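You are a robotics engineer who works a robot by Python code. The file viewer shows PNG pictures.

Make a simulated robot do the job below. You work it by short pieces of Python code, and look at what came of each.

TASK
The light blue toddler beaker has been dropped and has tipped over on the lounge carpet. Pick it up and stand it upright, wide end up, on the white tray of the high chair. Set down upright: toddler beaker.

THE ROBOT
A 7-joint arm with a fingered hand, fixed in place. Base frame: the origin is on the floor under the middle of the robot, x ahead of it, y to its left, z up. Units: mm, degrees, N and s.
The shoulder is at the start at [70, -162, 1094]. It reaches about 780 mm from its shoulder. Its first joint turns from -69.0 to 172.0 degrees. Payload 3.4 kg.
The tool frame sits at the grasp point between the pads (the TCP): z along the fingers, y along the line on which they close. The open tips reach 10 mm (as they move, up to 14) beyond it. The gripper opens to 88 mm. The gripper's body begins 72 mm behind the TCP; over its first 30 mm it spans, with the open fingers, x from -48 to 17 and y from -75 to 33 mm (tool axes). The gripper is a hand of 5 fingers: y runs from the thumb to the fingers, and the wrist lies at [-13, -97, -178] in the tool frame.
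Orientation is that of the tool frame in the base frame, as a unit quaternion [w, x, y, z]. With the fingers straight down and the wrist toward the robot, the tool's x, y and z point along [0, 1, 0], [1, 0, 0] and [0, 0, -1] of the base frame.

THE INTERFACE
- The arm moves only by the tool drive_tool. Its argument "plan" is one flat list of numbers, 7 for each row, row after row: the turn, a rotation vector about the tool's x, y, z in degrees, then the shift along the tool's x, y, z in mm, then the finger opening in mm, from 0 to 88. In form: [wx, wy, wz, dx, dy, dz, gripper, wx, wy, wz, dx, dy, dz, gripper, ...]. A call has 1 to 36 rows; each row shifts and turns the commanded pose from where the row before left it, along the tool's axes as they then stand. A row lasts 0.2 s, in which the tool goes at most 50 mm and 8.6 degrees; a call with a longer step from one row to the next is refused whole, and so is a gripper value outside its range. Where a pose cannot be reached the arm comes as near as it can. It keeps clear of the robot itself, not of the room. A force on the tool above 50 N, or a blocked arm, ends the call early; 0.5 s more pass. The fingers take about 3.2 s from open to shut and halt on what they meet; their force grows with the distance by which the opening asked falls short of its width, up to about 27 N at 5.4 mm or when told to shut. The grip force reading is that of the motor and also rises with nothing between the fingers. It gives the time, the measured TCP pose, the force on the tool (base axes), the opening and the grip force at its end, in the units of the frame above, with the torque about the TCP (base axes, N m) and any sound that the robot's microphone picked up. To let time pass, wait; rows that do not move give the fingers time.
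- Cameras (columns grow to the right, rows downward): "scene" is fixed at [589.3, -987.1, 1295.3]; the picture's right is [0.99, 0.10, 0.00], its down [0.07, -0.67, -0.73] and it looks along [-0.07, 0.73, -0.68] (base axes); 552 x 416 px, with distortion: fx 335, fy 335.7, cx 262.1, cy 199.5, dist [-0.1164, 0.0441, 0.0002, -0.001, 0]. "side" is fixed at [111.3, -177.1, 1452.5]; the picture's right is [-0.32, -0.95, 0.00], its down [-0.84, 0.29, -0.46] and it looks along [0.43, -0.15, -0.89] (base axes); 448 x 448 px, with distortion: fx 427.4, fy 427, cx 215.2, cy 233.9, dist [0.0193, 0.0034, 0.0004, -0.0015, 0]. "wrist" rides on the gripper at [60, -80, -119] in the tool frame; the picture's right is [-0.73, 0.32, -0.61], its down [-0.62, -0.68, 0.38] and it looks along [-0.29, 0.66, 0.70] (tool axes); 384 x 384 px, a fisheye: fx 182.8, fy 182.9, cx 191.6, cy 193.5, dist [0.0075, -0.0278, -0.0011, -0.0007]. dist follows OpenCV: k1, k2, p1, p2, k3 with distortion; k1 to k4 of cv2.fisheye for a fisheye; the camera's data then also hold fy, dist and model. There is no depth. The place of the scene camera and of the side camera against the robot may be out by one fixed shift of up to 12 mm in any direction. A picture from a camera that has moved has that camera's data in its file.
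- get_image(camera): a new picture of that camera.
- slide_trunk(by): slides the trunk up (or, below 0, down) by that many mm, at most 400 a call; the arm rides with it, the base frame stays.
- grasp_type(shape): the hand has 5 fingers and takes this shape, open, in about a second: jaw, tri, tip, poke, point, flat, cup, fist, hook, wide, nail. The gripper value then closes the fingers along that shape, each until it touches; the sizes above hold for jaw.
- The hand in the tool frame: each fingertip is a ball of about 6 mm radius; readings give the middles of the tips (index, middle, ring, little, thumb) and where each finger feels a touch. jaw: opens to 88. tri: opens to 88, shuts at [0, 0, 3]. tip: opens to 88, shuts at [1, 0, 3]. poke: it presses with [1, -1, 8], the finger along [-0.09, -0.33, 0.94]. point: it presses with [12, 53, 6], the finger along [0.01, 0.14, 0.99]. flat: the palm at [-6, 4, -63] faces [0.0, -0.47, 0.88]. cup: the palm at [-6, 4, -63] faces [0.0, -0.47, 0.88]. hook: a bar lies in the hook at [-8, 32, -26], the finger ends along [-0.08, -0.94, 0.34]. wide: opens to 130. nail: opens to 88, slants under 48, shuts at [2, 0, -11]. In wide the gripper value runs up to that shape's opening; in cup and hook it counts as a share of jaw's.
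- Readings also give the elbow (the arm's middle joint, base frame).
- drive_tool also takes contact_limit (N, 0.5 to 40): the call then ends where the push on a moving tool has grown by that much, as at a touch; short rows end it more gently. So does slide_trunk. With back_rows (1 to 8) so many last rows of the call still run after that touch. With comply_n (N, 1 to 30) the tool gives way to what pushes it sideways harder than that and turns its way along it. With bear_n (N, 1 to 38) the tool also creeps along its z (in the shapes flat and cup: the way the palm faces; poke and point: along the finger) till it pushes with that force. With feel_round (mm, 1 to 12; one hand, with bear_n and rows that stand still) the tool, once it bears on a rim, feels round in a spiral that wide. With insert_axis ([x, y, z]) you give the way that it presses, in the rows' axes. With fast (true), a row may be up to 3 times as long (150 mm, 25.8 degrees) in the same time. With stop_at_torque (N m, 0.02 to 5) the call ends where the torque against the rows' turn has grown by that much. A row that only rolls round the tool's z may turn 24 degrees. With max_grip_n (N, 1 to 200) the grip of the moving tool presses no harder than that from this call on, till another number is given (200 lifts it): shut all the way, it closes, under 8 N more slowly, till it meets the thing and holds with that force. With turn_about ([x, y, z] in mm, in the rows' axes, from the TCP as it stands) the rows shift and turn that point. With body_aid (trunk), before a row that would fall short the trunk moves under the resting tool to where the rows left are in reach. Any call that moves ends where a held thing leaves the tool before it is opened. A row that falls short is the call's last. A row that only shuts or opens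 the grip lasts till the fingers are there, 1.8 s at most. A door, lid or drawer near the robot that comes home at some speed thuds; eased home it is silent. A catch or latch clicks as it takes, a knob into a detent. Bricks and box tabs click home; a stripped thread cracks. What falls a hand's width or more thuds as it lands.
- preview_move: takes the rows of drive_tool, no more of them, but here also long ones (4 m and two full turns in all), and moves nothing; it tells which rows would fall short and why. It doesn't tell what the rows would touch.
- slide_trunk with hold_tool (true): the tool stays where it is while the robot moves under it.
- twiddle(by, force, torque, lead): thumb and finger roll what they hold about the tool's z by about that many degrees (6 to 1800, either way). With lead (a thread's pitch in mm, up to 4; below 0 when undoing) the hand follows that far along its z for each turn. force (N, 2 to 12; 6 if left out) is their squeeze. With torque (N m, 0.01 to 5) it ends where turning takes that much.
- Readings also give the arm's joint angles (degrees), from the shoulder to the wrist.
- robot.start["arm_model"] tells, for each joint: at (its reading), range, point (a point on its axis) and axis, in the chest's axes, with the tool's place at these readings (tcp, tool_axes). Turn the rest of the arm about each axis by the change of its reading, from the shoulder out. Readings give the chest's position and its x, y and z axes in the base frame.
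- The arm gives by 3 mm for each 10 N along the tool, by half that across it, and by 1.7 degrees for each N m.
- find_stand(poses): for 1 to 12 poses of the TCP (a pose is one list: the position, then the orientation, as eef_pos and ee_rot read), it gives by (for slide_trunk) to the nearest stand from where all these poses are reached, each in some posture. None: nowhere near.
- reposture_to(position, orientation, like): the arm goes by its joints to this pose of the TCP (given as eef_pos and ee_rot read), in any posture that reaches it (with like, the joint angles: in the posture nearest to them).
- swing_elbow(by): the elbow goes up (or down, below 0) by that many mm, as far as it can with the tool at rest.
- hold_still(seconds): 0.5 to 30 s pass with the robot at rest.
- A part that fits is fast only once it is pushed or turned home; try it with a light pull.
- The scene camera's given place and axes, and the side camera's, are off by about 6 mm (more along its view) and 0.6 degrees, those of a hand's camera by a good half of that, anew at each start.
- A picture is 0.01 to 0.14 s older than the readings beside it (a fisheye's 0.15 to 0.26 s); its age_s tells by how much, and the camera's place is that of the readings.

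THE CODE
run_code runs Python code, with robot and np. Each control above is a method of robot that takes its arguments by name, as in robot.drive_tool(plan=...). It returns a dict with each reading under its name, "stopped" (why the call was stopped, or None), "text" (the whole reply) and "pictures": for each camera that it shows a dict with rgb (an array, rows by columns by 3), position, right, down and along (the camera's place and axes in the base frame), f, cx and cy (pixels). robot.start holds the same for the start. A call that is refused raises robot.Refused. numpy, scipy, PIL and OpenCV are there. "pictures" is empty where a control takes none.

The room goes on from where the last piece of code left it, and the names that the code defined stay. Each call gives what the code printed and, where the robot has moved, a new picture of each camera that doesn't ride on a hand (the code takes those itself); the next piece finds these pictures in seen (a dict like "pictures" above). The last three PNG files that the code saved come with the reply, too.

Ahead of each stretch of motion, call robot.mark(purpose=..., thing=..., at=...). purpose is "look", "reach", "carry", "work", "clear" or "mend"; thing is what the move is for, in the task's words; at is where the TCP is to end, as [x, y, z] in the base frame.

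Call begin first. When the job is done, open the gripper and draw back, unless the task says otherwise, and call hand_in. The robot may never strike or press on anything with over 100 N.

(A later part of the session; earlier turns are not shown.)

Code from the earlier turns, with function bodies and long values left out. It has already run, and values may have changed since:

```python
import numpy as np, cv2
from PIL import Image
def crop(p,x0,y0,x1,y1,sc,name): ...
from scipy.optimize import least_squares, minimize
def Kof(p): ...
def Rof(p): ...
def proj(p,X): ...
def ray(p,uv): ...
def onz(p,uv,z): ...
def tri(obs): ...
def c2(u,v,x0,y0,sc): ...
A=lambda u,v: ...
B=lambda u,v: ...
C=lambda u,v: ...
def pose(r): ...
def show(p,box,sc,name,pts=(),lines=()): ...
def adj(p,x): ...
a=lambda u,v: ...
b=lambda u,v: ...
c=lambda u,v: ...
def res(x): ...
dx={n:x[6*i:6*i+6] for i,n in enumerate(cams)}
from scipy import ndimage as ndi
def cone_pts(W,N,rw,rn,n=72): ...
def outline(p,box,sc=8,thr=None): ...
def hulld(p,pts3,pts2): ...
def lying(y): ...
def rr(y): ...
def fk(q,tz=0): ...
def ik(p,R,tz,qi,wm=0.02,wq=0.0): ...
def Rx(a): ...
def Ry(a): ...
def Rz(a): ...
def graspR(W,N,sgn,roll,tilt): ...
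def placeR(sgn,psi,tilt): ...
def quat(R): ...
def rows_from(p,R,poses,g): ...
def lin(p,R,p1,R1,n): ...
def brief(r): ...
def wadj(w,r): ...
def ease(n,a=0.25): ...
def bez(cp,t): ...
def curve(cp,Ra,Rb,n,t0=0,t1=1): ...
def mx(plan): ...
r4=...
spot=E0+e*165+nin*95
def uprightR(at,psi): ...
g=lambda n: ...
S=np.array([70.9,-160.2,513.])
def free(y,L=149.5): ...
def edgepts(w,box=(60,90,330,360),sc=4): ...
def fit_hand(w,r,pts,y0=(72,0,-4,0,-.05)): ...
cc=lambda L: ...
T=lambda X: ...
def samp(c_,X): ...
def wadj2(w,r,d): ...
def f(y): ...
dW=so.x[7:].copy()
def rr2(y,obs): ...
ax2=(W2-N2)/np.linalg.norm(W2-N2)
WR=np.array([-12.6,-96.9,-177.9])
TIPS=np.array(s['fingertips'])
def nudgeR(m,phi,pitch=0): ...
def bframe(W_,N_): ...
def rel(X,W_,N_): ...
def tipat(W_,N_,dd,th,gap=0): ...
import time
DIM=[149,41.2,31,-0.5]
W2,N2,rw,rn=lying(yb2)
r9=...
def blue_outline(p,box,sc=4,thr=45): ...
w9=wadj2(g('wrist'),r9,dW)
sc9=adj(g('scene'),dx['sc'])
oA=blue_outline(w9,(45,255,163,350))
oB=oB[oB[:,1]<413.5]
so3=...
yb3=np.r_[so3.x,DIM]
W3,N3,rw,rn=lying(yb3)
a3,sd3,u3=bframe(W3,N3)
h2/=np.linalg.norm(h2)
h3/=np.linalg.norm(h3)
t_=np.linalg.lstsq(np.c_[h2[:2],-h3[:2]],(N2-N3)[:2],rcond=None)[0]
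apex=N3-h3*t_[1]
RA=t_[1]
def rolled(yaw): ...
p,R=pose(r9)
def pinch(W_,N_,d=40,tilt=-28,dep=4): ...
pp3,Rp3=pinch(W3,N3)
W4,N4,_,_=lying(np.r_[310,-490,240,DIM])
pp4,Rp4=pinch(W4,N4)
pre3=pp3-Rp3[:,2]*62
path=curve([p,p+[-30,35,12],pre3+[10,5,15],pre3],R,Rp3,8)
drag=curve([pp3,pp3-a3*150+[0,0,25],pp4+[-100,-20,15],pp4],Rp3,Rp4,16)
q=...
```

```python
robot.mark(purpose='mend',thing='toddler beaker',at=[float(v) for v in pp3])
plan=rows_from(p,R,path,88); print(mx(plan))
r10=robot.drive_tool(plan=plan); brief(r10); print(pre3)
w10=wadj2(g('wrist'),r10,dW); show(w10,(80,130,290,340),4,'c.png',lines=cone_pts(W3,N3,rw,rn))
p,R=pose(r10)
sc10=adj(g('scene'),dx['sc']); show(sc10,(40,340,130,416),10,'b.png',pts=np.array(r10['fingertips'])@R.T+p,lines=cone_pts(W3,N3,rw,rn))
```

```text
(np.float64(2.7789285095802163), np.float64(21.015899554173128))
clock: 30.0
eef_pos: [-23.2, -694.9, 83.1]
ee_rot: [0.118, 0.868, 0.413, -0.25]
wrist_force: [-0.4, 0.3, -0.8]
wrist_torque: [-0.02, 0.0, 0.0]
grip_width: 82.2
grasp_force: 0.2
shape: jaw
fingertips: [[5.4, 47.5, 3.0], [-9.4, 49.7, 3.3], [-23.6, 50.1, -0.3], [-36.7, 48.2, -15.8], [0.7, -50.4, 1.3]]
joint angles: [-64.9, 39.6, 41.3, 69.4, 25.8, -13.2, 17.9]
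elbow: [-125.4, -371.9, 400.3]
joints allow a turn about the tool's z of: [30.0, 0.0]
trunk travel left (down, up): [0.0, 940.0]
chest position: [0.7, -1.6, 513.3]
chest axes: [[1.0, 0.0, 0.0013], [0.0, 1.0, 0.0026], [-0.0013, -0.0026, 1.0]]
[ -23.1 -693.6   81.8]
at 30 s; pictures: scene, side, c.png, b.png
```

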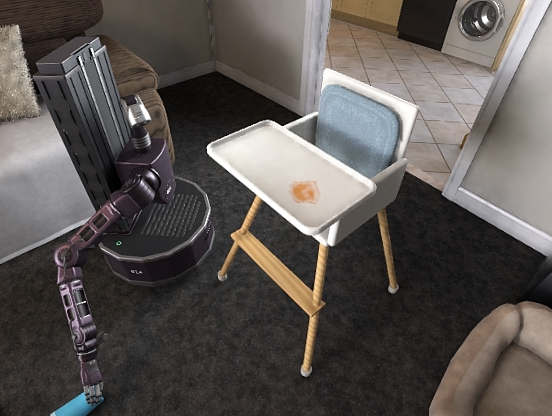

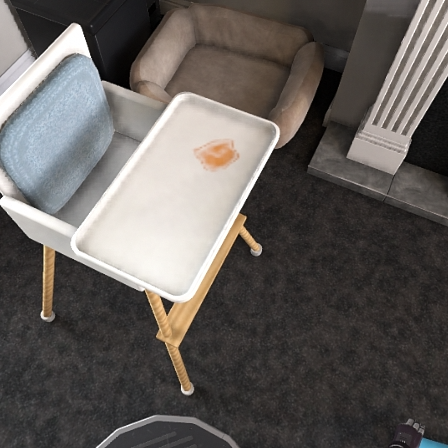

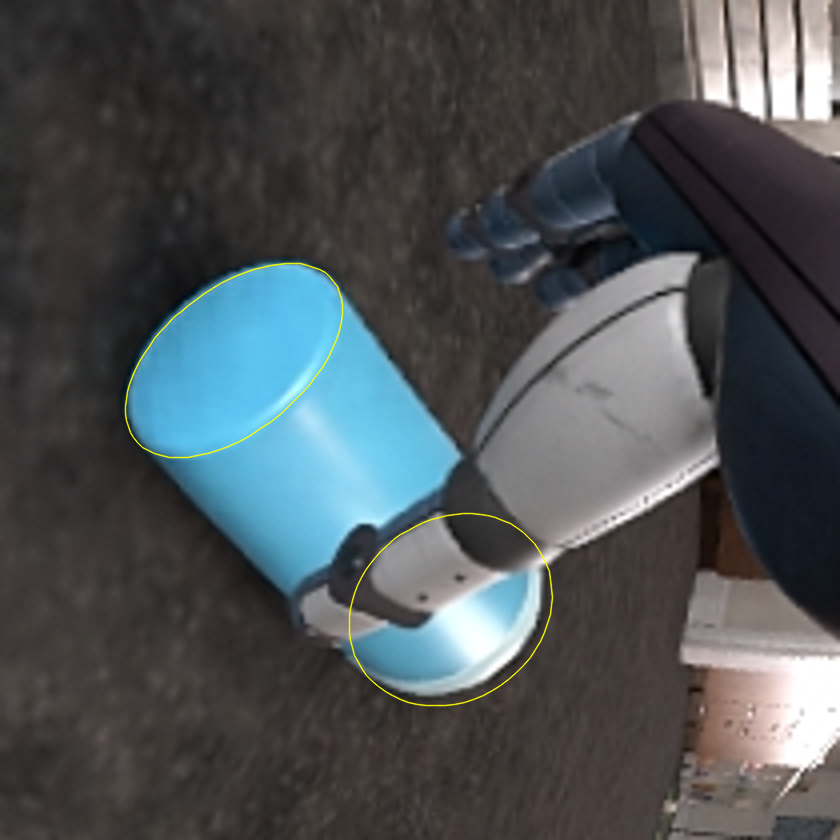

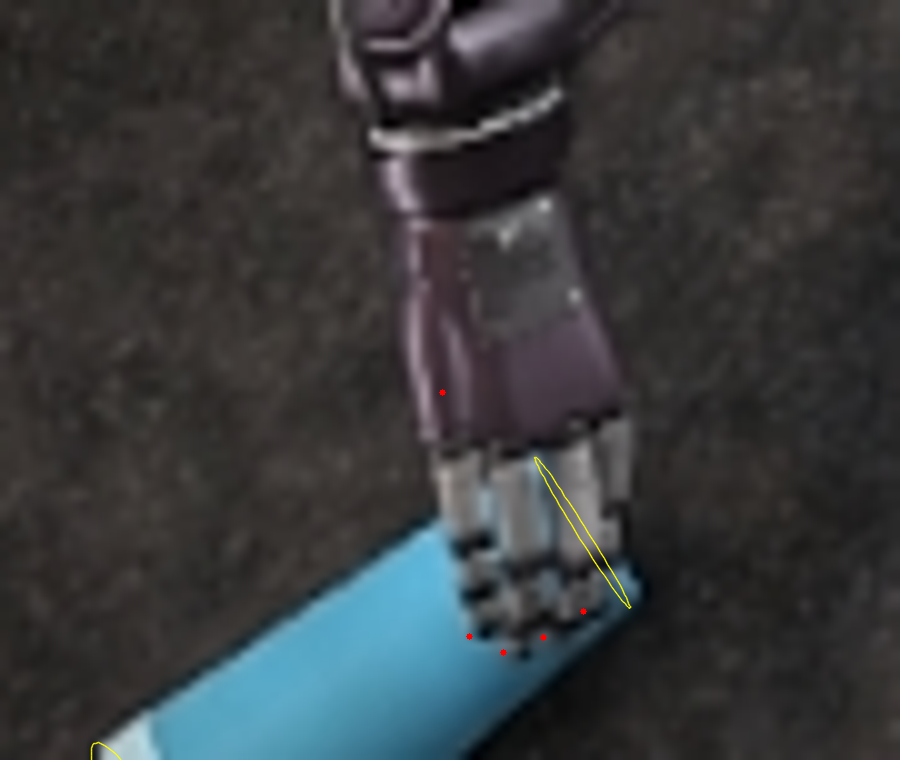

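```python
e10=np.array([c2(u,v,80,130,4) for u,v in [(125,400),(150,325),(210,277),(290,262),(335,280),(380,345),(420,402),(455,450),(150,455),(220,527),(280,588),(360,668),(410,696),(470,685),(520,645),(541,595)]])
def f(y):
    pts=np.vstack(cone_pts(*lying(y))); return np.r_[hulld(w9,pts,oA[::4]),hulld(w10,pts,e10),(y[3]-149)/1.5]
so4=least_squares(f,yb3); print(so4.x,np.std(so4.fun))
W3,N3,rw,rn=lying(so4.x); a3,sd3,u3=bframe(W3,N3)
pp3,Rp3n=pinch(W3,N3,d=42,dep=5); print(pp3,np.linalg.norm(pp3+Rp3n@WR-S))
plan=rows_from(pre3,Rp3,curve([pre3,pp3],Rp3,Rp3n,6),88); pv=robot.preview_move(plan=plan); print(pv['text'])
if 'every row' in pv['text']:
    robot.mark(purpose='mend',thing='toddler beaker',at=[float(v) for v in pp3])
    r11=robot.drive_tool(plan=plan); brief(r11)
    if r11['stopped'] is None:
        r12=robot.drive_tool(plan=[0,0,0,0,0,0,0],max_grip_n=5); brief(r12)
        w12=wadj2(g('wrist'),r12,dW); show(w12,(80,110,290,320),4,'c.png',lines=cone_pts(W3,N3,rw,rn))
```

```text
[ -64.2 -744.3  230.9  147.8   39.3   30.5    0.2] 0.9712250081868675
[ -44.3 -719.8   28.2] 561.6144456646206
every row is in reach
fingertips at the last pose, as now bent (base frame): [[-7.0, -748.0, 24.0], [-12.0, -759.0, 31.0], [-19.0, -767.0, 41.0], [-22.0, -768.0, 61.0], [-84.0, -689.0, 28.0]]
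clock: 31.6
eef_pos: [-46.0, -720.4, 29.3]
ee_rot: [0.115, 0.87, 0.414, -0.243]
wrist_force: [0.4, 0.4, 0.0]
wrist_torque: [0.02, 0.0, 0.01]
grip_width: 82.2
grasp_force: 0.1
shape: jaw
fingertips: [[5.4, 47.5, 3.0], [-9.4, 49.7, 3.3], [-23.6, 50.1, -0.3], [-36.7, 48.2, -15.8], [0.7, -50.4, 1.3]]
joint angles: [-49.9, 50.0, 13.1, 36.9, 33.6, 8.4, 24.7]
elbow: [-60.2, -403.3, 365.6]
joints allow a turn about the tool's z of: [70.0, -10.0]
trunk travel left (down, up): [0.0, 940.0]
chest position: [0.8, -1.7, 513.3]
chest axes: [[1.0, 0.0, 0.0012], [0.0, 1.0, 0.0027], [-0.0012, -0.0027, 1.0]]
clock: 33.5
eef_pos: [-46.0, -720.2, 29.4]
ee_rot: [0.114, 0.87, 0.415, -0.243]
wrist_force: [0.4, 0.0, 0.2]
mean force: [-0.06, 0.21, 0.1]
wrist_torque: [0.0, 0.0, -0.01]
grip_width: 68.0
grasp_force: 5.1
shape: jaw
fingertips: [[4.5, 42.2, 4.1], [-9.7, 36.3, 3.6], [-24.8, 36.9, 0.4], [-36.5, 37.0, -10.0], [0.4, -37.9, 2.8]]
touch: [-, [-10.0, 32.2, 3.1], [-24.5, 33.4, -0.1], -, [-0.3, -34.1, 4.0]]
joint angles: [-50.0, 50.0, 13.3, 37.0, 33.5, 8.2, 24.7]
elbow: [-58.1, -401.9, 363.7]
joints allow a turn about the tool's z of: [70.0, -10.0]
trunk travel left (down, up): [0.0, 940.0]
chest position: [0.8, -1.6, 513.3]
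chest axes: [[1.0, 0.0, 0.0012], [0.0, 1.0, 0.0026], [-0.0012, -0.0026, 1.0]]
at 34 s; pictures: scene, side, c.png
```

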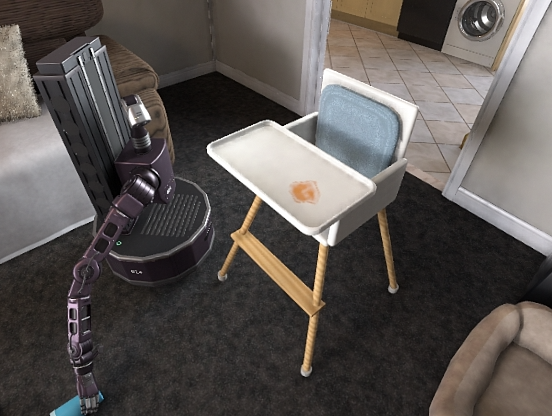

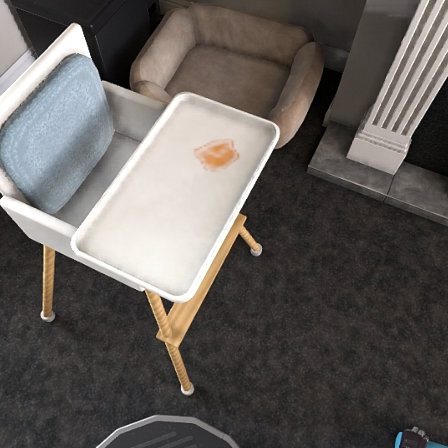

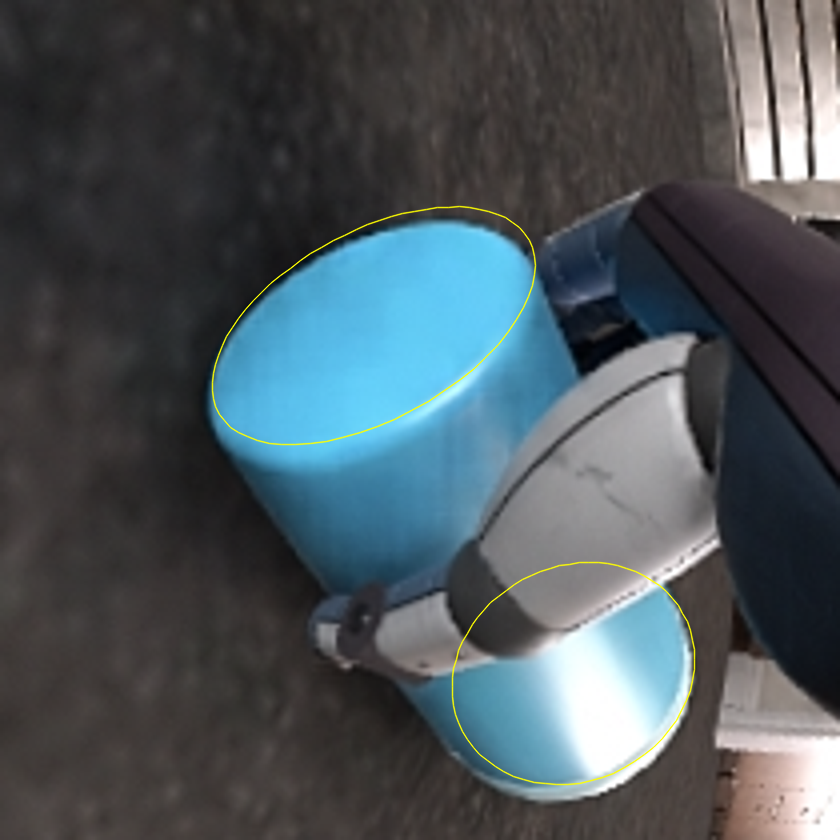

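```python
DIM=[148,39.6,30.5,0]
W4,N4,rw,rn=lying(np.r_[310,-490,240,DIM]); pp4,Rp4=pinch(W4,N4,d=42,dep=5)
h3=np.r_[a3[:2],0];h3/=np.linalg.norm(h3)
pa=pp3-h3*130+[0,0,3]
plan=rows_from(pp3,Rp3n,curve([pp3,pp3-h3*50+[0,0,4],pa],Rp3n,Rp3n,10),0); print(mx(plan))
robot.mark(purpose='mend',thing='toddler beaker',at=[float(v) for v in pp4])
r13=robot.drive_tool(plan=plan,max_grip_n=5); brief(r13)
w13=wadj2(g('wrist'),r13,dW)
def carry(X,ra,rb):
    pA,RA_=pose(ra);pB,RB=pose(rb); return pB+RB@RA_.T@(X-pA)
show(w13,(80,110,290,320),4,'c.png',lines=cone_pts(carry(W3,r12,r13),carry(N3,r12,r13),39.3,30.5))
```

```text
(np.float64(0.0), np.float64(18.546293790991292))
clock: 36.2
eef_pos: [37.1, -617.7, 32.1]
ee_rot: [0.114, 0.87, 0.415, -0.243]
wrist_force: [-0.6, 0.5, -0.7]
wrist_torque: [-0.01, 0.01, 0.0]
grip_width: 64.8
grasp_force: 4.9
shape: jaw
fingertips: [[4.8, 42.1, 4.1], [-8.6, 35.5, 3.0], [-22.9, 35.9, -0.6], [-36.5, 37.0, -10.0], [-0.3, -39.2, 2.1]]
touch: [-, [-8.6, 31.5, 2.7], [-24.2, 31.7, 0.5], -, [-0.2, -34.6, 2.1]]
joint angles: [-49.0, 24.6, 43.7, 82.9, 9.6, -27.3, 12.2]
elbow: [-120.7, -307.6, 319.1]
joints allow a turn about the tool's z of: [0.0, -30.0]
trunk travel left (down, up): [0.0, 940.0]
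chest position: [0.8, -1.5, 513.3]
chest axes: [[1.0, 0.0, 0.0012], [0.0, 1.0, 0.0023], [-0.0012, -0.0023, 1.0]]
at 36 s; pictures: scene, side, c.png
```

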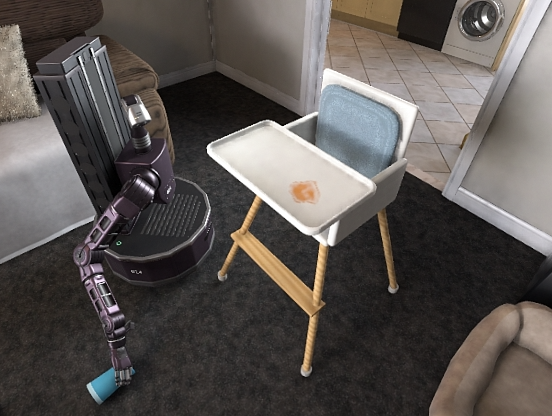

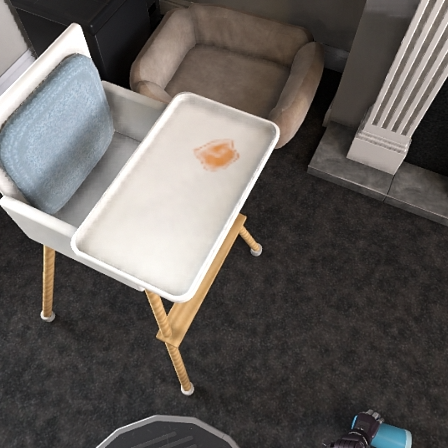

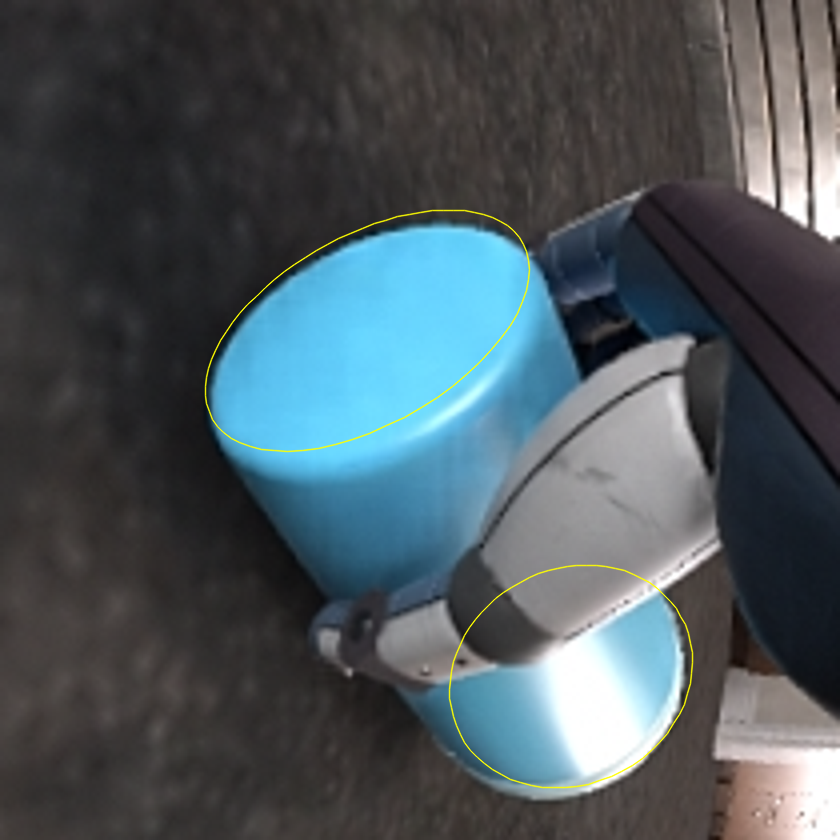

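```python
W4,N4,rw,rn=lying(np.r_[280,-490,233,DIM]); pp4,Rp4=pinch(W4,N4,d=42,dep=5); pp4[2]=pp3[2]
plan=rows_from(pa,Rp3n,curve([pa,pa-h3*70,pp4+[-60,-35,3],pp4],Rp3n,Rp4,16),0); print(mx(plan))
pv=robot.preview_move(plan=plan); print(pv['text'])
if 'every row' in pv['text']:
    robot.mark(purpose='mend',thing='toddler beaker',at=[float(v) for v in pp4])
    r14=robot.drive_tool(plan=plan,max_grip_n=5); brief(r14)
    w14=wadj2(g('wrist'),r14,dW); show(w14,(80,110,290,320),4,'b.png',lines=cone_pts(W4,N4,rw,rn))
    if r14['stopped'] is None:
        r15=robot.drive_tool(plan=[0,0,0,0,0,0,88]); brief(r15)
        time.sleep(1.5)
        w15=wadj2(g('wrist'),r15,dW); show(w15,(80,110,290,320),4,'c.png',lines=cone_pts(W4,N4,rw,rn))
```

```text
(np.float64(0.16791117169026257), np.float64(28.02887830121002))
every row is in reach
fingertips at the last pose, as now bent (base frame): [[333.0, -488.0, 22.0], [321.0, -493.0, 31.0], [315.0, -502.0, 40.0], [313.0, -507.0, 57.0], [266.0, -442.0, 27.0]]
clock: 39.7
eef_pos: [298.4, -464.9, 28.9]
ee_rot: [0.121, 0.863, 0.427, -0.242]
wrist_force: [0.1, 0.3, 0.2]
wrist_torque: [0.04, 0.01, -0.01]
grip_width: 67.2
grasp_force: 4.3
shape: jaw
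fingertips: [[4.8, 42.1, 4.1], [-10.4, 35.9, 2.8], [-22.9, 35.9, -0.6], [-36.5, 37.0, -10.0], [0.0, -39.0, 3.0]]
touch: [-, [-10.0, 30.8, 2.5], [-22.6, 32.2, 0.4], -, [0.0, -33.3, 3.5]]
joint angles: [-17.4, 28.5, 7.4, 96.6, -17.4, -68.9, 35.7]
elbow: [17.0, -313.2, 246.9]
joints allow a turn about the tool's z of: [0.0, -150.0]
trunk travel left (down, up): [0.0, 940.0]
chest position: [1.2, -1.3, 514.1]
chest axes: [[1.0, 0.0, 0.0003], [0.0, 1.0, 0.002], [-0.0003, -0.002, 1.0]]
clock: 41.5
eef_pos: [298.2, -464.9, 28.7]
ee_rot: [0.121, 0.863, 0.427, -0.242]
wrist_force: [0.2, 0.3, 0.4]
mean force: [0.05, 0.02, 0.21]
wrist_torque: [0.02, -0.01, 0.01]
grip_width: 82.3
grasp_force: 0.0
shape: jaw
fingertips: [[4.8, 48.2, 2.8], [-8.9, 50.4, 2.6], [-23.0, 50.8, 0.8], [-36.3, 46.1, -15.2], [0.5, -51.1, 0.6]]
joint angles: [-17.4, 28.5, 7.4, 96.7, -17.4, -68.8, 35.7]
elbow: [19.9, -312.2, 247.7]
joints allow a turn about the tool's z of: [0.0, -150.0]
trunk travel left (down, up): [0.0, 940.0]
chest position: [1.2, -1.3, 514.1]
chest axes: [[1.0, 0.0, 0.0003], [0.0, 1.0, 0.002], [-0.0003, -0.002, 1.0]]
at 42 s; pictures: scene, side, b.png, c.png
```

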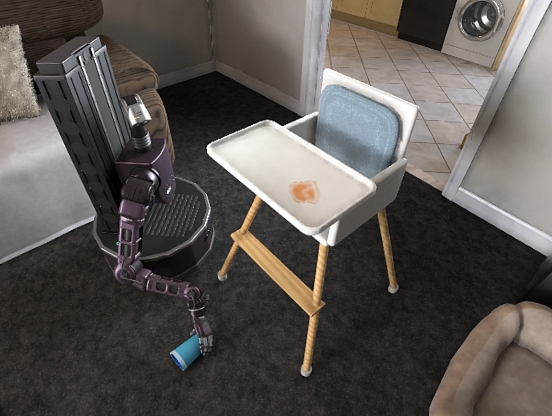

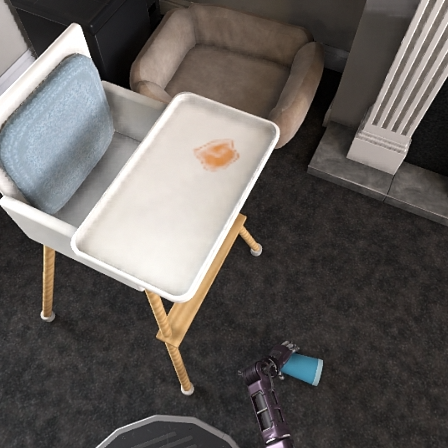

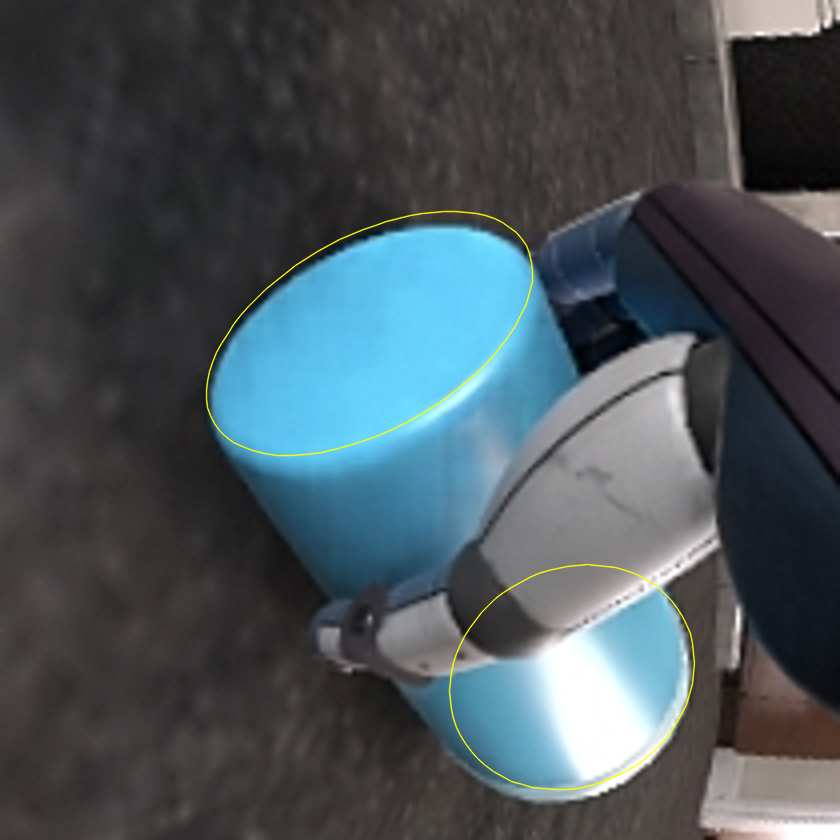

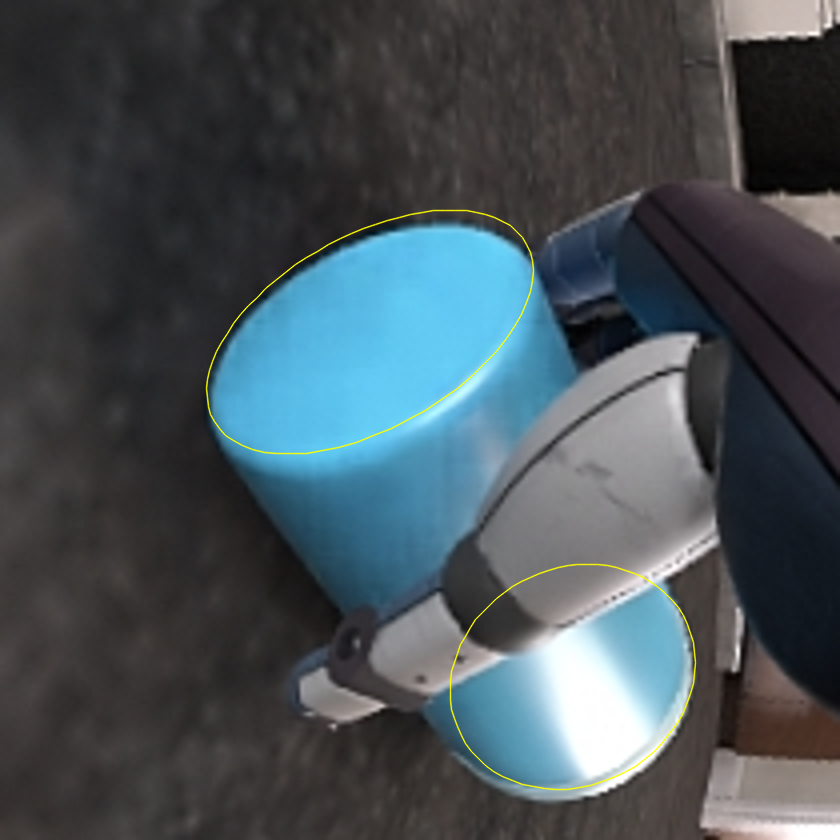

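```python
e15=np.array([c2(u,v,80,110,4) for u,v in [(209,400),(240,320),(320,256),(440,223),(510,240),(545,298),(572,360),(230,458),(280,530),(335,607),(435,725),(480,778),(550,799),(630,775),(685,710),(693,655)]])
sc15=adj(g('scene'),dx['sc']); sd15=adj(g('side'),dx['sd'])
def f(y):
    pts=np.vstack(cone_pts(*lying(y))); return np.r_[hulld(w15,pts,e15),(y[3]-148)/1.5,(y[4]-40)/.7,(y[5]-30.7)/.5,y[6]/2]
so5=least_squares(f,np.r_[280,-490,233,DIM]); print(so5.x,np.std(so5.fun))
W5,N5,rw,rn=lying(so5.x); a5,sd5,u5=bframe(W5,N5)
p,R=pose(r15); print('in tool',R.T@(N5+a5*42-p),R.T@a5*100)
show(sc15,(155,315,235,385),10,'a.png',lines=cone_pts(W5,N5,rw,rn)); show(sd15,(260,330,335,400),10,'b.png',lines=cone_pts(W5,N5,rw,rn))
Rg2=graspR(W5,N5,-1,0,-3)@Rz(-2.5); print(Rg2.T@a5*100)
pg2=N5+a5*65; pg2[2]=24; pg2+=sd5*2.5; print(pg2, R.T@(pg2-p))
path=curve([pp4,pg2],Rp4,Rg2,6)
for a1,b1 in path: print(rel(np.array(r15['fingertips'])@b1.T+a1,W5,N5).round().tolist())
print(robot.preview_move(plan=rows_from(pp4,Rp4,path,88))['text'])
```

```text
[ 277.3 -489.5  232.2  147.2   39.9   31.    -0.9] 0.7064525936891048
in tool [-2.6 -1.5 -2.9] [-88.4  -0.8  46.8]
[-99.8  -4.4   5.2]
[ 284.5 -484.2   24. ] [-17.7   0.8  16.3]
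[[39.0, -11.0, 12.0], [51.0, -3.0, 13.0], [63.0, 5.0, 13.0], [68.0, 27.0, 13.0], [43.0, -174.0, 10.0]]
[[43.0, -12.0, 12.0], [55.0, -6.0, 13.0], [68.0, 2.0, 12.0], [75.0, 23.0, 12.0], [48.0, -172.0, 9.0]]
[[47.0, -13.0, 12.0], [60.0, -8.0, 13.0], [73.0, -2.0, 12.0], [82.0, 19.0, 10.0], [54.0, -171.0, 9.0]]
[[52.0, -13.0, 12.0], [65.0, -10.0, 13.0], [78.0, -5.0, 12.0], [89.0, 15.0, 9.0], [59.0, -170.0, 9.0]]
[[56.0, -14.0, 12.0], [69.0, -12.0, 13.0], [83.0, -9.0, 13.0], [95.0, 10.0, 8.0], [64.0, -168.0, 9.0]]
[[58.0, -15.0, 12.0], [71.0, -13.0, 13.0], [85.0, -10.0, 13.0], [98.0, 8.0, 8.0], [66.0, -168.0, 9.0]]
every row is in reach
fingertips at the last pose, as now bent (base frame): [[326.0, -508.0, 20.0], [319.0, -521.0, 22.0], [312.0, -532.0, 27.0], [302.0, -539.0, 43.0], [242.0, -455.0, 24.0]]
at 42 s; pictures: scene, side, a.png, b.png
```

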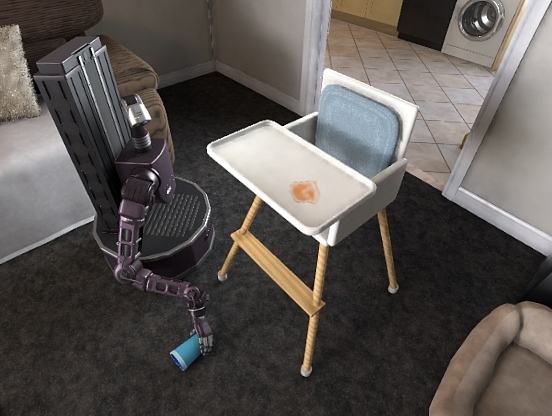

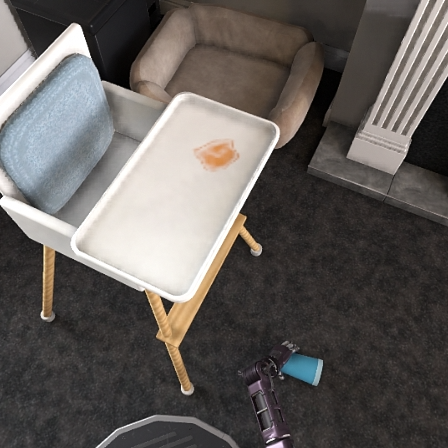

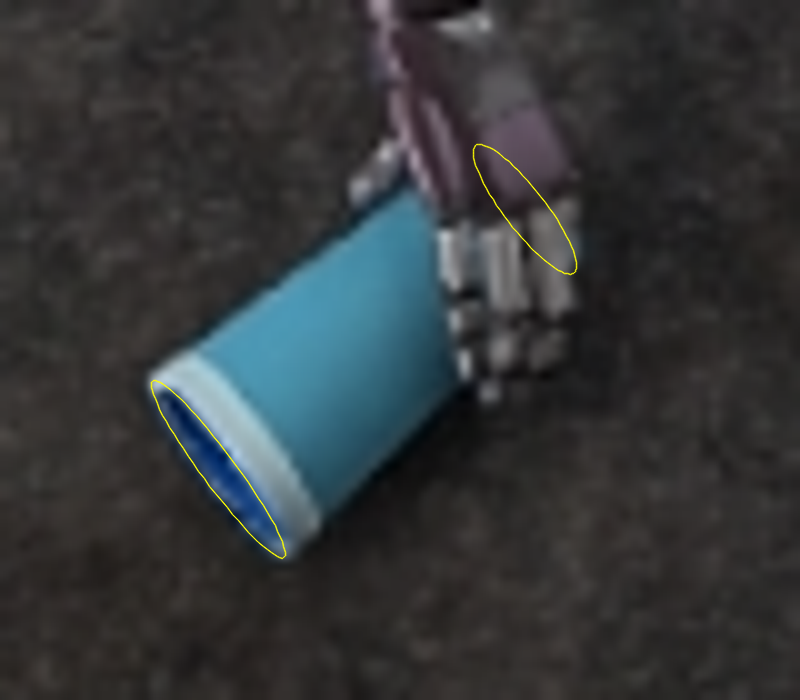

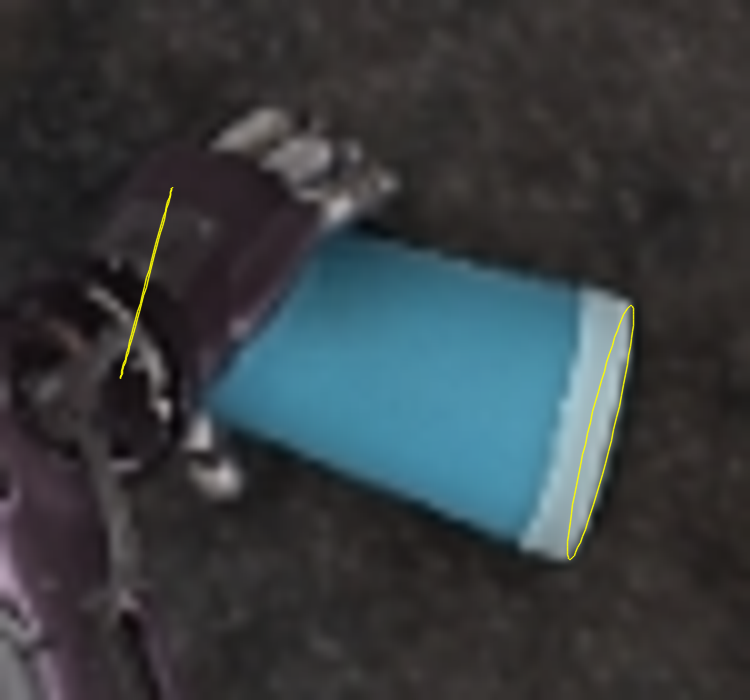

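```python
pg2=N5+a5*65; pg2[2]=23.7; pg2+=sd5*2
robot.mark(purpose='reach',thing='toddler beaker',at=[float(v) for v in pg2])
r16=robot.drive_tool(plan=rows_from(pp4,Rp4,curve([pp4,pg2],Rp4,Rg2,6),88)); brief(r16)
w16=wadj2(g('wrist'),r16,dW); show(w16,(70,100,300,330),4,'b.png',lines=cone_pts(W5,N5,rw,rn))
if r16['stopped'] is None:
    r17=robot.drive_tool(plan=[0,0,0,0,0,0,0]*4,max_grip_n=5); brief(r17)
    w17=wadj2(g('wrist'),r17,dW); show(w17,(70,100,300,330),4,'c.png',lines=cone_pts(W5,N5,rw,rn))
```

```text
clock: 43.7
eef_pos: [282.8, -483.3, 24.9]
ee_rot: [0.024, 0.886, 0.46, -0.052]
wrist_force: [-0.9, 0.0, 0.1]
wrist_torque: [-0.03, 0.0, 0.03]
grip_width: 82.2
grasp_force: 0.0
shape: jaw
fingertips: [[4.8, 48.2, 2.8], [-8.9, 50.4, 2.6], [-23.0, 50.8, 0.8], [-36.3, 46.1, -15.2], [-0.1, -50.0, 0.4]]
joint angles: [-29.7, 35.2, 19.2, 95.0, 15.0, -46.0, 33.1]
elbow: [-28.6, -346.1, 286.3]
joints allow a turn about the tool's z of: [10.0, -40.0]
trunk travel left (down, up): [0.0, 940.0]
chest position: [1.1, -1.4, 514.1]
chest axes: [[1.0, 0.0, 0.0006], [0.0, 1.0, 0.0022], [-0.0006, -0.0022, 1.0]]
clock: 45.9
eef_pos: [282.7, -483.3, 25.3]
ee_rot: [0.025, 0.886, 0.46, -0.053]
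wrist_force: [0.4, -0.6, 1.7]
mean force: [-0.04, 0.09, 1.1]
wrist_torque: [-0.04, 0.05, 0.04]
grip_width: 74.7
grasp_force: 5.2
shape: jaw
fingertips: [[4.3, 42.6, 4.2], [-9.1, 34.4, 2.9], [-22.8, 35.9, -0.2], [-36.3, 36.8, -10.7], [1.6, -46.6, 2.4]]
touch: [[6.9, 32.6, -20.2], [-10.1, 30.6, 0.7], [-23.9, 32.4, 0.5], [-37.0, 32.0, -17.7], [1.7, -35.2, -20.1]]
joint angles: [-29.8, 35.2, 19.2, 95.1, 15.1, -46.0, 33.1]
elbow: [-30.5, -346.7, 286.1]
joints allow a turn about the tool's z of: [10.0, -40.0]
trunk travel left (down, up): [0.0, 940.0]
chest position: [1.1, -1.3, 514.1]
chest axes: [[1.0, 0.0, 0.0006], [0.0, 1.0, 0.002], [-0.0006, -0.002, 1.0]]
at 46 s; pictures: scene, side, b.png, c.png
```

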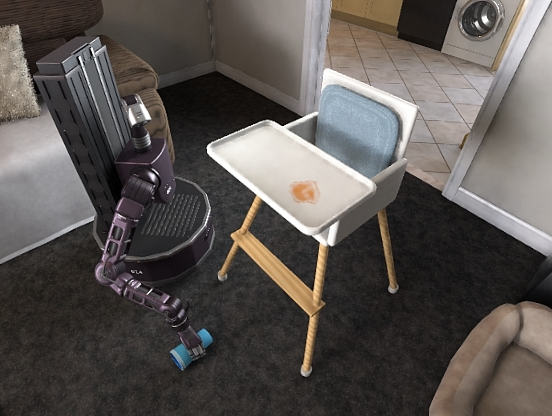

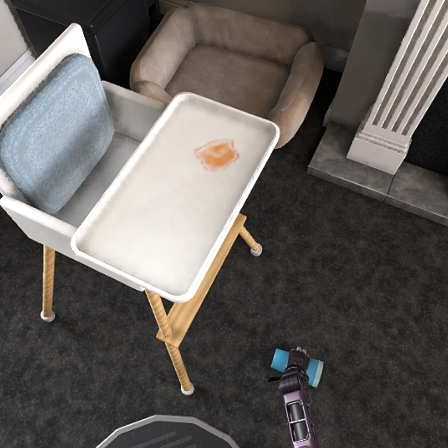

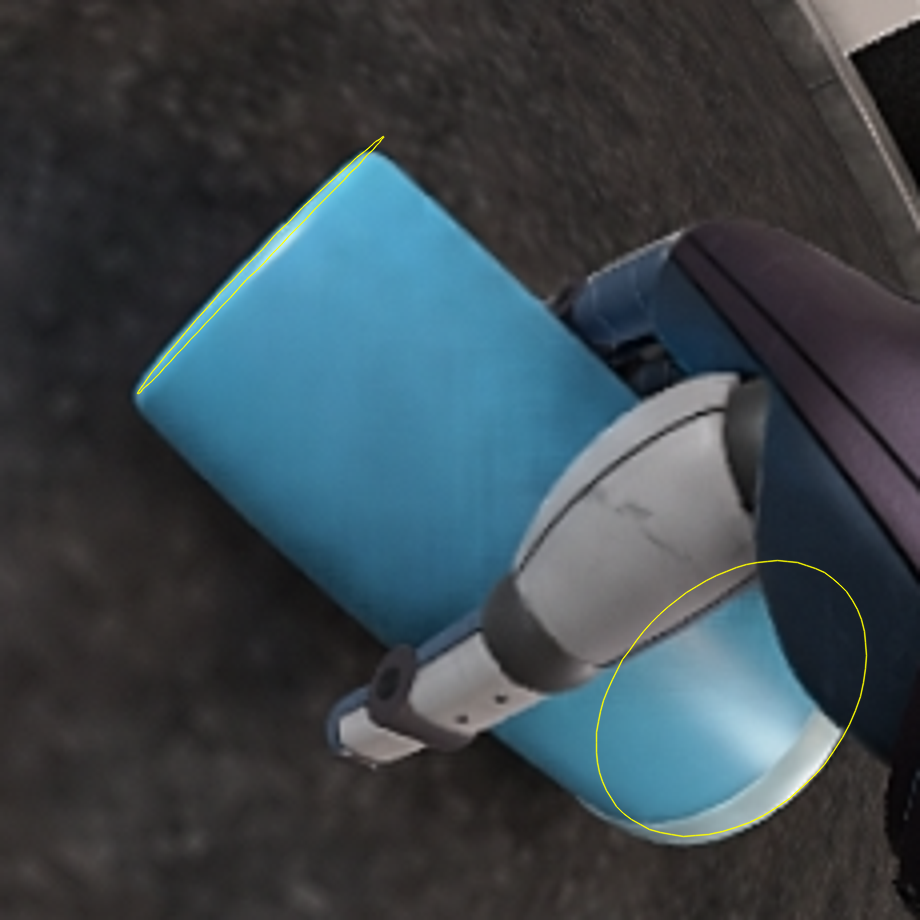

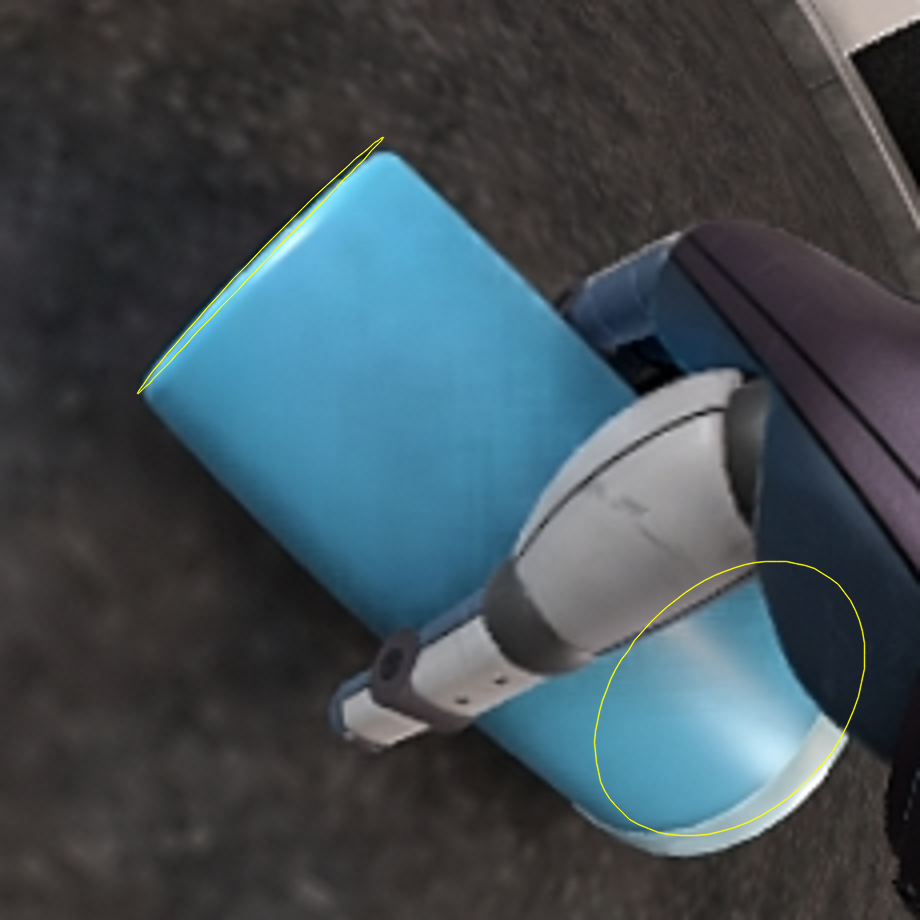

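```python
robot.mark(purpose='carry',thing='toddler beaker',at=[float(v) for v in spot+[0,0,66]])
pl=pg2+[0,0,15]
r18=robot.drive_tool(plan=rows_from(pg2,Rg2,curve([pg2,pl],Rg2,Rg2,4),0),max_grip_n=5); brief(r18)
w18=wadj2(g('wrist'),r18,dW)
ln=lambda r:cone_pts(carry(W5,r17,r),carry(N5,r17,r),rw,rn)
show(w18,(70,100,300,330),4,'b.png',lines=ln(r18))
r19=robot.hold_still(seconds=1.5); brief(r19)
w19=wadj2(g('wrist'),r19,dW); show(w19,(70,100,300,330),4,'c.png',lines=ln(r19))
```

```text
clock: 47.2
eef_pos: [282.8, -483.6, 37.9]
ee_rot: [0.025, 0.886, 0.46, -0.053]
wrist_force: [-0.1, -0.3, -0.1]
wrist_torque: [0.01, -0.01, 0.01]
grip_width: 71.9
grasp_force: 5.0
shape: jaw
fingertips: [[4.3, 42.6, 4.2], [-9.1, 34.4, 2.9], [-23.2, 35.0, -0.6], [-35.0, 35.8, -11.5], [0.3, -45.0, 2.6]]
touch: [-, [-9.3, 29.7, 0.6], [-22.9, 31.1, -0.2], [-35.3, 29.9, -16.7], [0.9, -36.0, -20.7]]
joint angles: [-31.1, 36.1, 20.6, 98.2, 16.1, -48.4, 33.4]
elbow: [-31.8, -351.7, 291.4]
joints allow a turn about the tool's z of: [10.0, -40.0]
trunk travel left (down, up): [0.0, 940.0]
chest position: [1.1, -1.5, 514.1]
chest axes: [[1.0, 0.0, 0.0005], [0.0, 1.0, 0.0023], [-0.0005, -0.0023, 1.0]]
clock: 48.7
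eef_pos: [282.9, -483.6, 37.7]
ee_rot: [0.024, 0.886, 0.46, -0.052]
wrist_force: [0.4, -0.1, -0.6]
mean force: [0.13, -0.26, -0.71]
wrist_torque: [0.0, -0.02, -0.05]
grip_width: 71.7
grasp_force: 5.0
shape: jaw
fingertips: [[4.3, 42.6, 4.2], [-9.1, 34.4, 2.9], [-23.2, 35.0, -0.6], [-35.2, 36.6, -11.0], [1.5, -45.9, 2.1]]
touch: [-, [-9.2, 29.9, 0.0], [-22.6, 30.8, 0.2], [-36.2, 30.2, -15.0], [0.6, -35.7, -19.9]]
joint angles: [-31.1, 36.1, 20.6, 98.1, 16.1, -48.4, 33.4]
elbow: [-31.8, -351.7, 291.4]
trunk travel left (down, up): [0.0, 940.0]
chest position: [1.1, -1.5, 514.1]
chest axes: [[1.0, 0.0, 0.0005], [0.0, 1.0, 0.0023], [-0.0005, -0.0023, 1.0]]
at 49 s; pictures: scene, side, b.png, c.png
```

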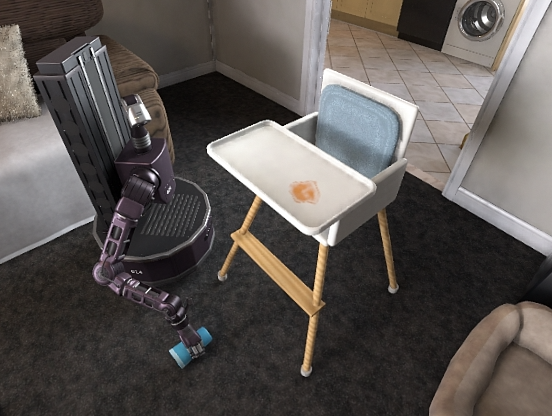

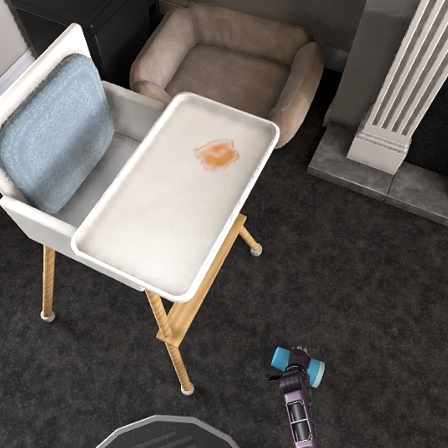

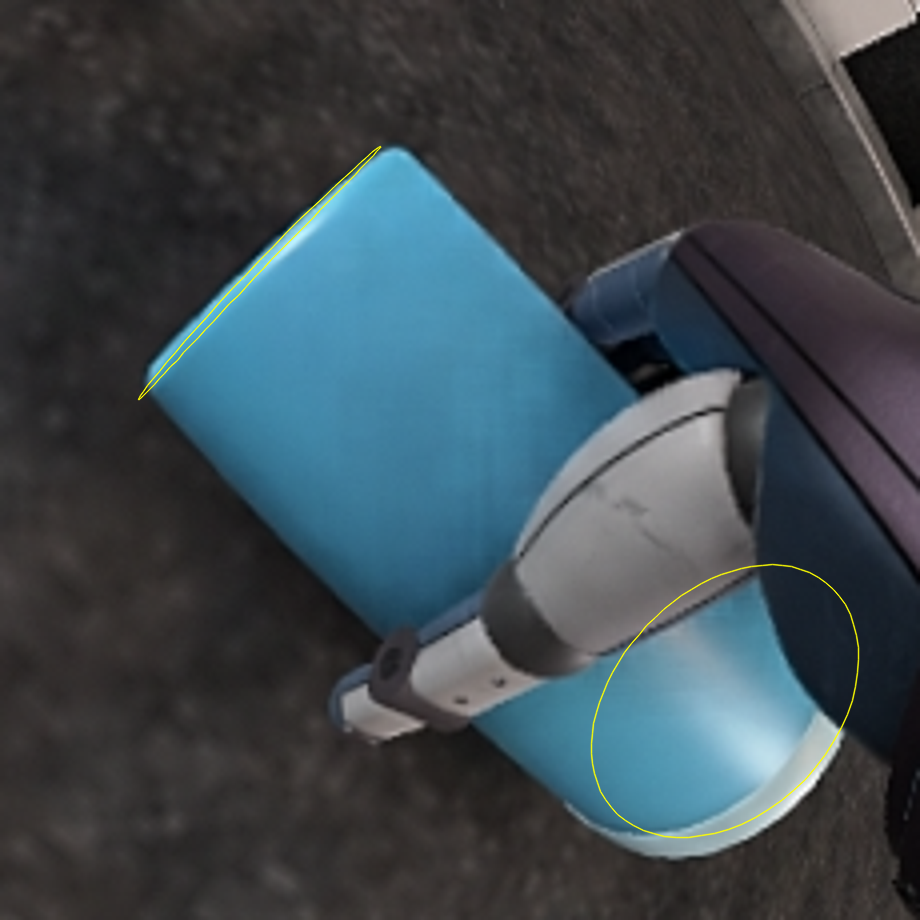

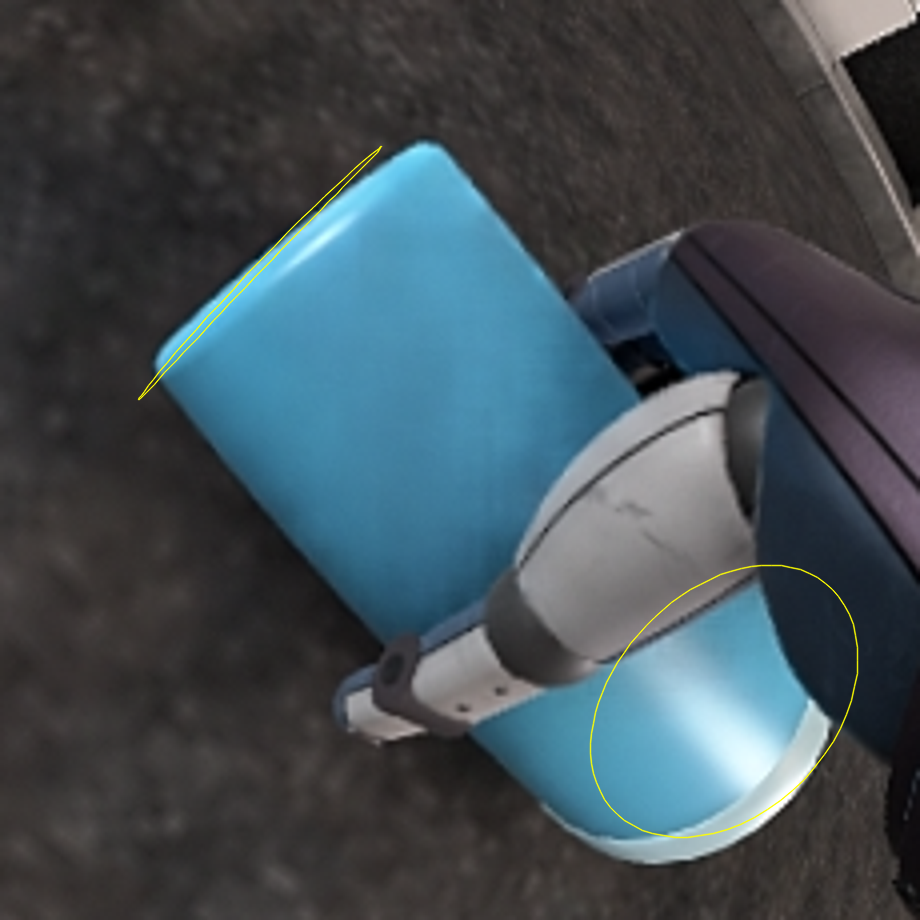

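```python
w20=wadj2(g('wrist'),r19,dW)
def hand_edges(w,box=(70,100,300,330),sc=4):
    x0,y0,x1,y1=box
    im=np.array(Image.fromarray(w['rgb'][y0:y1,x0:x1]).resize(((x1-x0)*sc,(y1-y0)*sc),Image.BICUBIC)).astype(float)
    m=(im[...,2]>105)
    hm=np.zeros(m.shape,np.uint8)
    poly=np.array([(305,700),(365,615),(480,590),(520,520),(600,400),(610,365),(530,290),(670,205),(920,230),(920,800),(850,745),(790,690),(750,610),(600,680),(490,760),(360,790)])
    poly=((poly/4+[70,100]-np.array([x0,y0]))*sc).astype(np.int32)
    cv2.fillPoly(hm,[poly],1)
    m=ndi.binary_opening(m&(hm==0),iterations=3)
    lab,n=ndi.label(m); pts=[]
    for i in range(1,n+1):
        mm=lab==i
        if mm.sum()>3000 and (im[...,2]-im[...,0])[mm].mean()>35:
            cs=max(cv2.findContours(mm.astype(np.uint8),cv2.RETR_EXTERNAL,cv2.CHAIN_APPROX_NONE)[0],key=len)[::12,0]
            dt=ndi.distance_transform_edt(hm==0); pts+= [c_ for c_ in cs if dt[c_[1],c_[0]]>8]
    return (np.array(pts)+.5)/sc-.5+[x0,y0]
def fit_h(w,r,pts=None,y0=(65,-3,-8,-.05,.05),fixy=None):
    p,R=pose(r); pts=hand_edges(w) if pts is None else pts
    def f(y):
        Wt,Nt=free(y,148); return hulld(w,np.vstack(cone_pts(p+R@Wt,p+R@Nt,40.3,31.3)),pts)
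    so=least_squares(f,y0,loss='cauchy',x_scale=[1,1,1,.01,.01]); y=so.x
    print('d %.1f y %.1f z %.1f yaw %.1f pitch %.1f  res %.2f'%(y[0],y[1],y[2],np.degrees(np.arctan(y[3])),np.degrees(np.arctan(y[4])),np.median(abs(so.fun))))
    return y
for w_,r_ in((w16,r16),(w17,r17),(w18,r18),(w19,r19),(w20,r19)): y=fit_h(w_,r_)
p,R=pose(r19); Wt,Nt=free(y,148); print(p+R@Wt,p+R@Nt)
show(w20,(70,100,300,330),4,'c.png',lines=cone_pts(p+R@Wt,p+R@Nt,40.3,31.3))
```

```text
d 64.4 y -0.2 z -6.1 yaw -3.8 pitch 1.9  res 0.22
d 63.5 y -1.1 z -7.2 yaw -5.4 pitch 2.5  res 0.21
d 64.4 y -1.2 z -9.2 yaw -5.8 pitch 4.1  res 0.29
d 64.8 y -2.8 z -11.0 yaw -6.0 pitch 9.2  res 0.27
d 64.5 y -0.6 z -10.1 yaw -7.1 pitch 7.4  res 0.48
[ 227.  -544.2   46.6] [ 326.4 -434.5   48.6]
at 49 s; pictures: c.png
```

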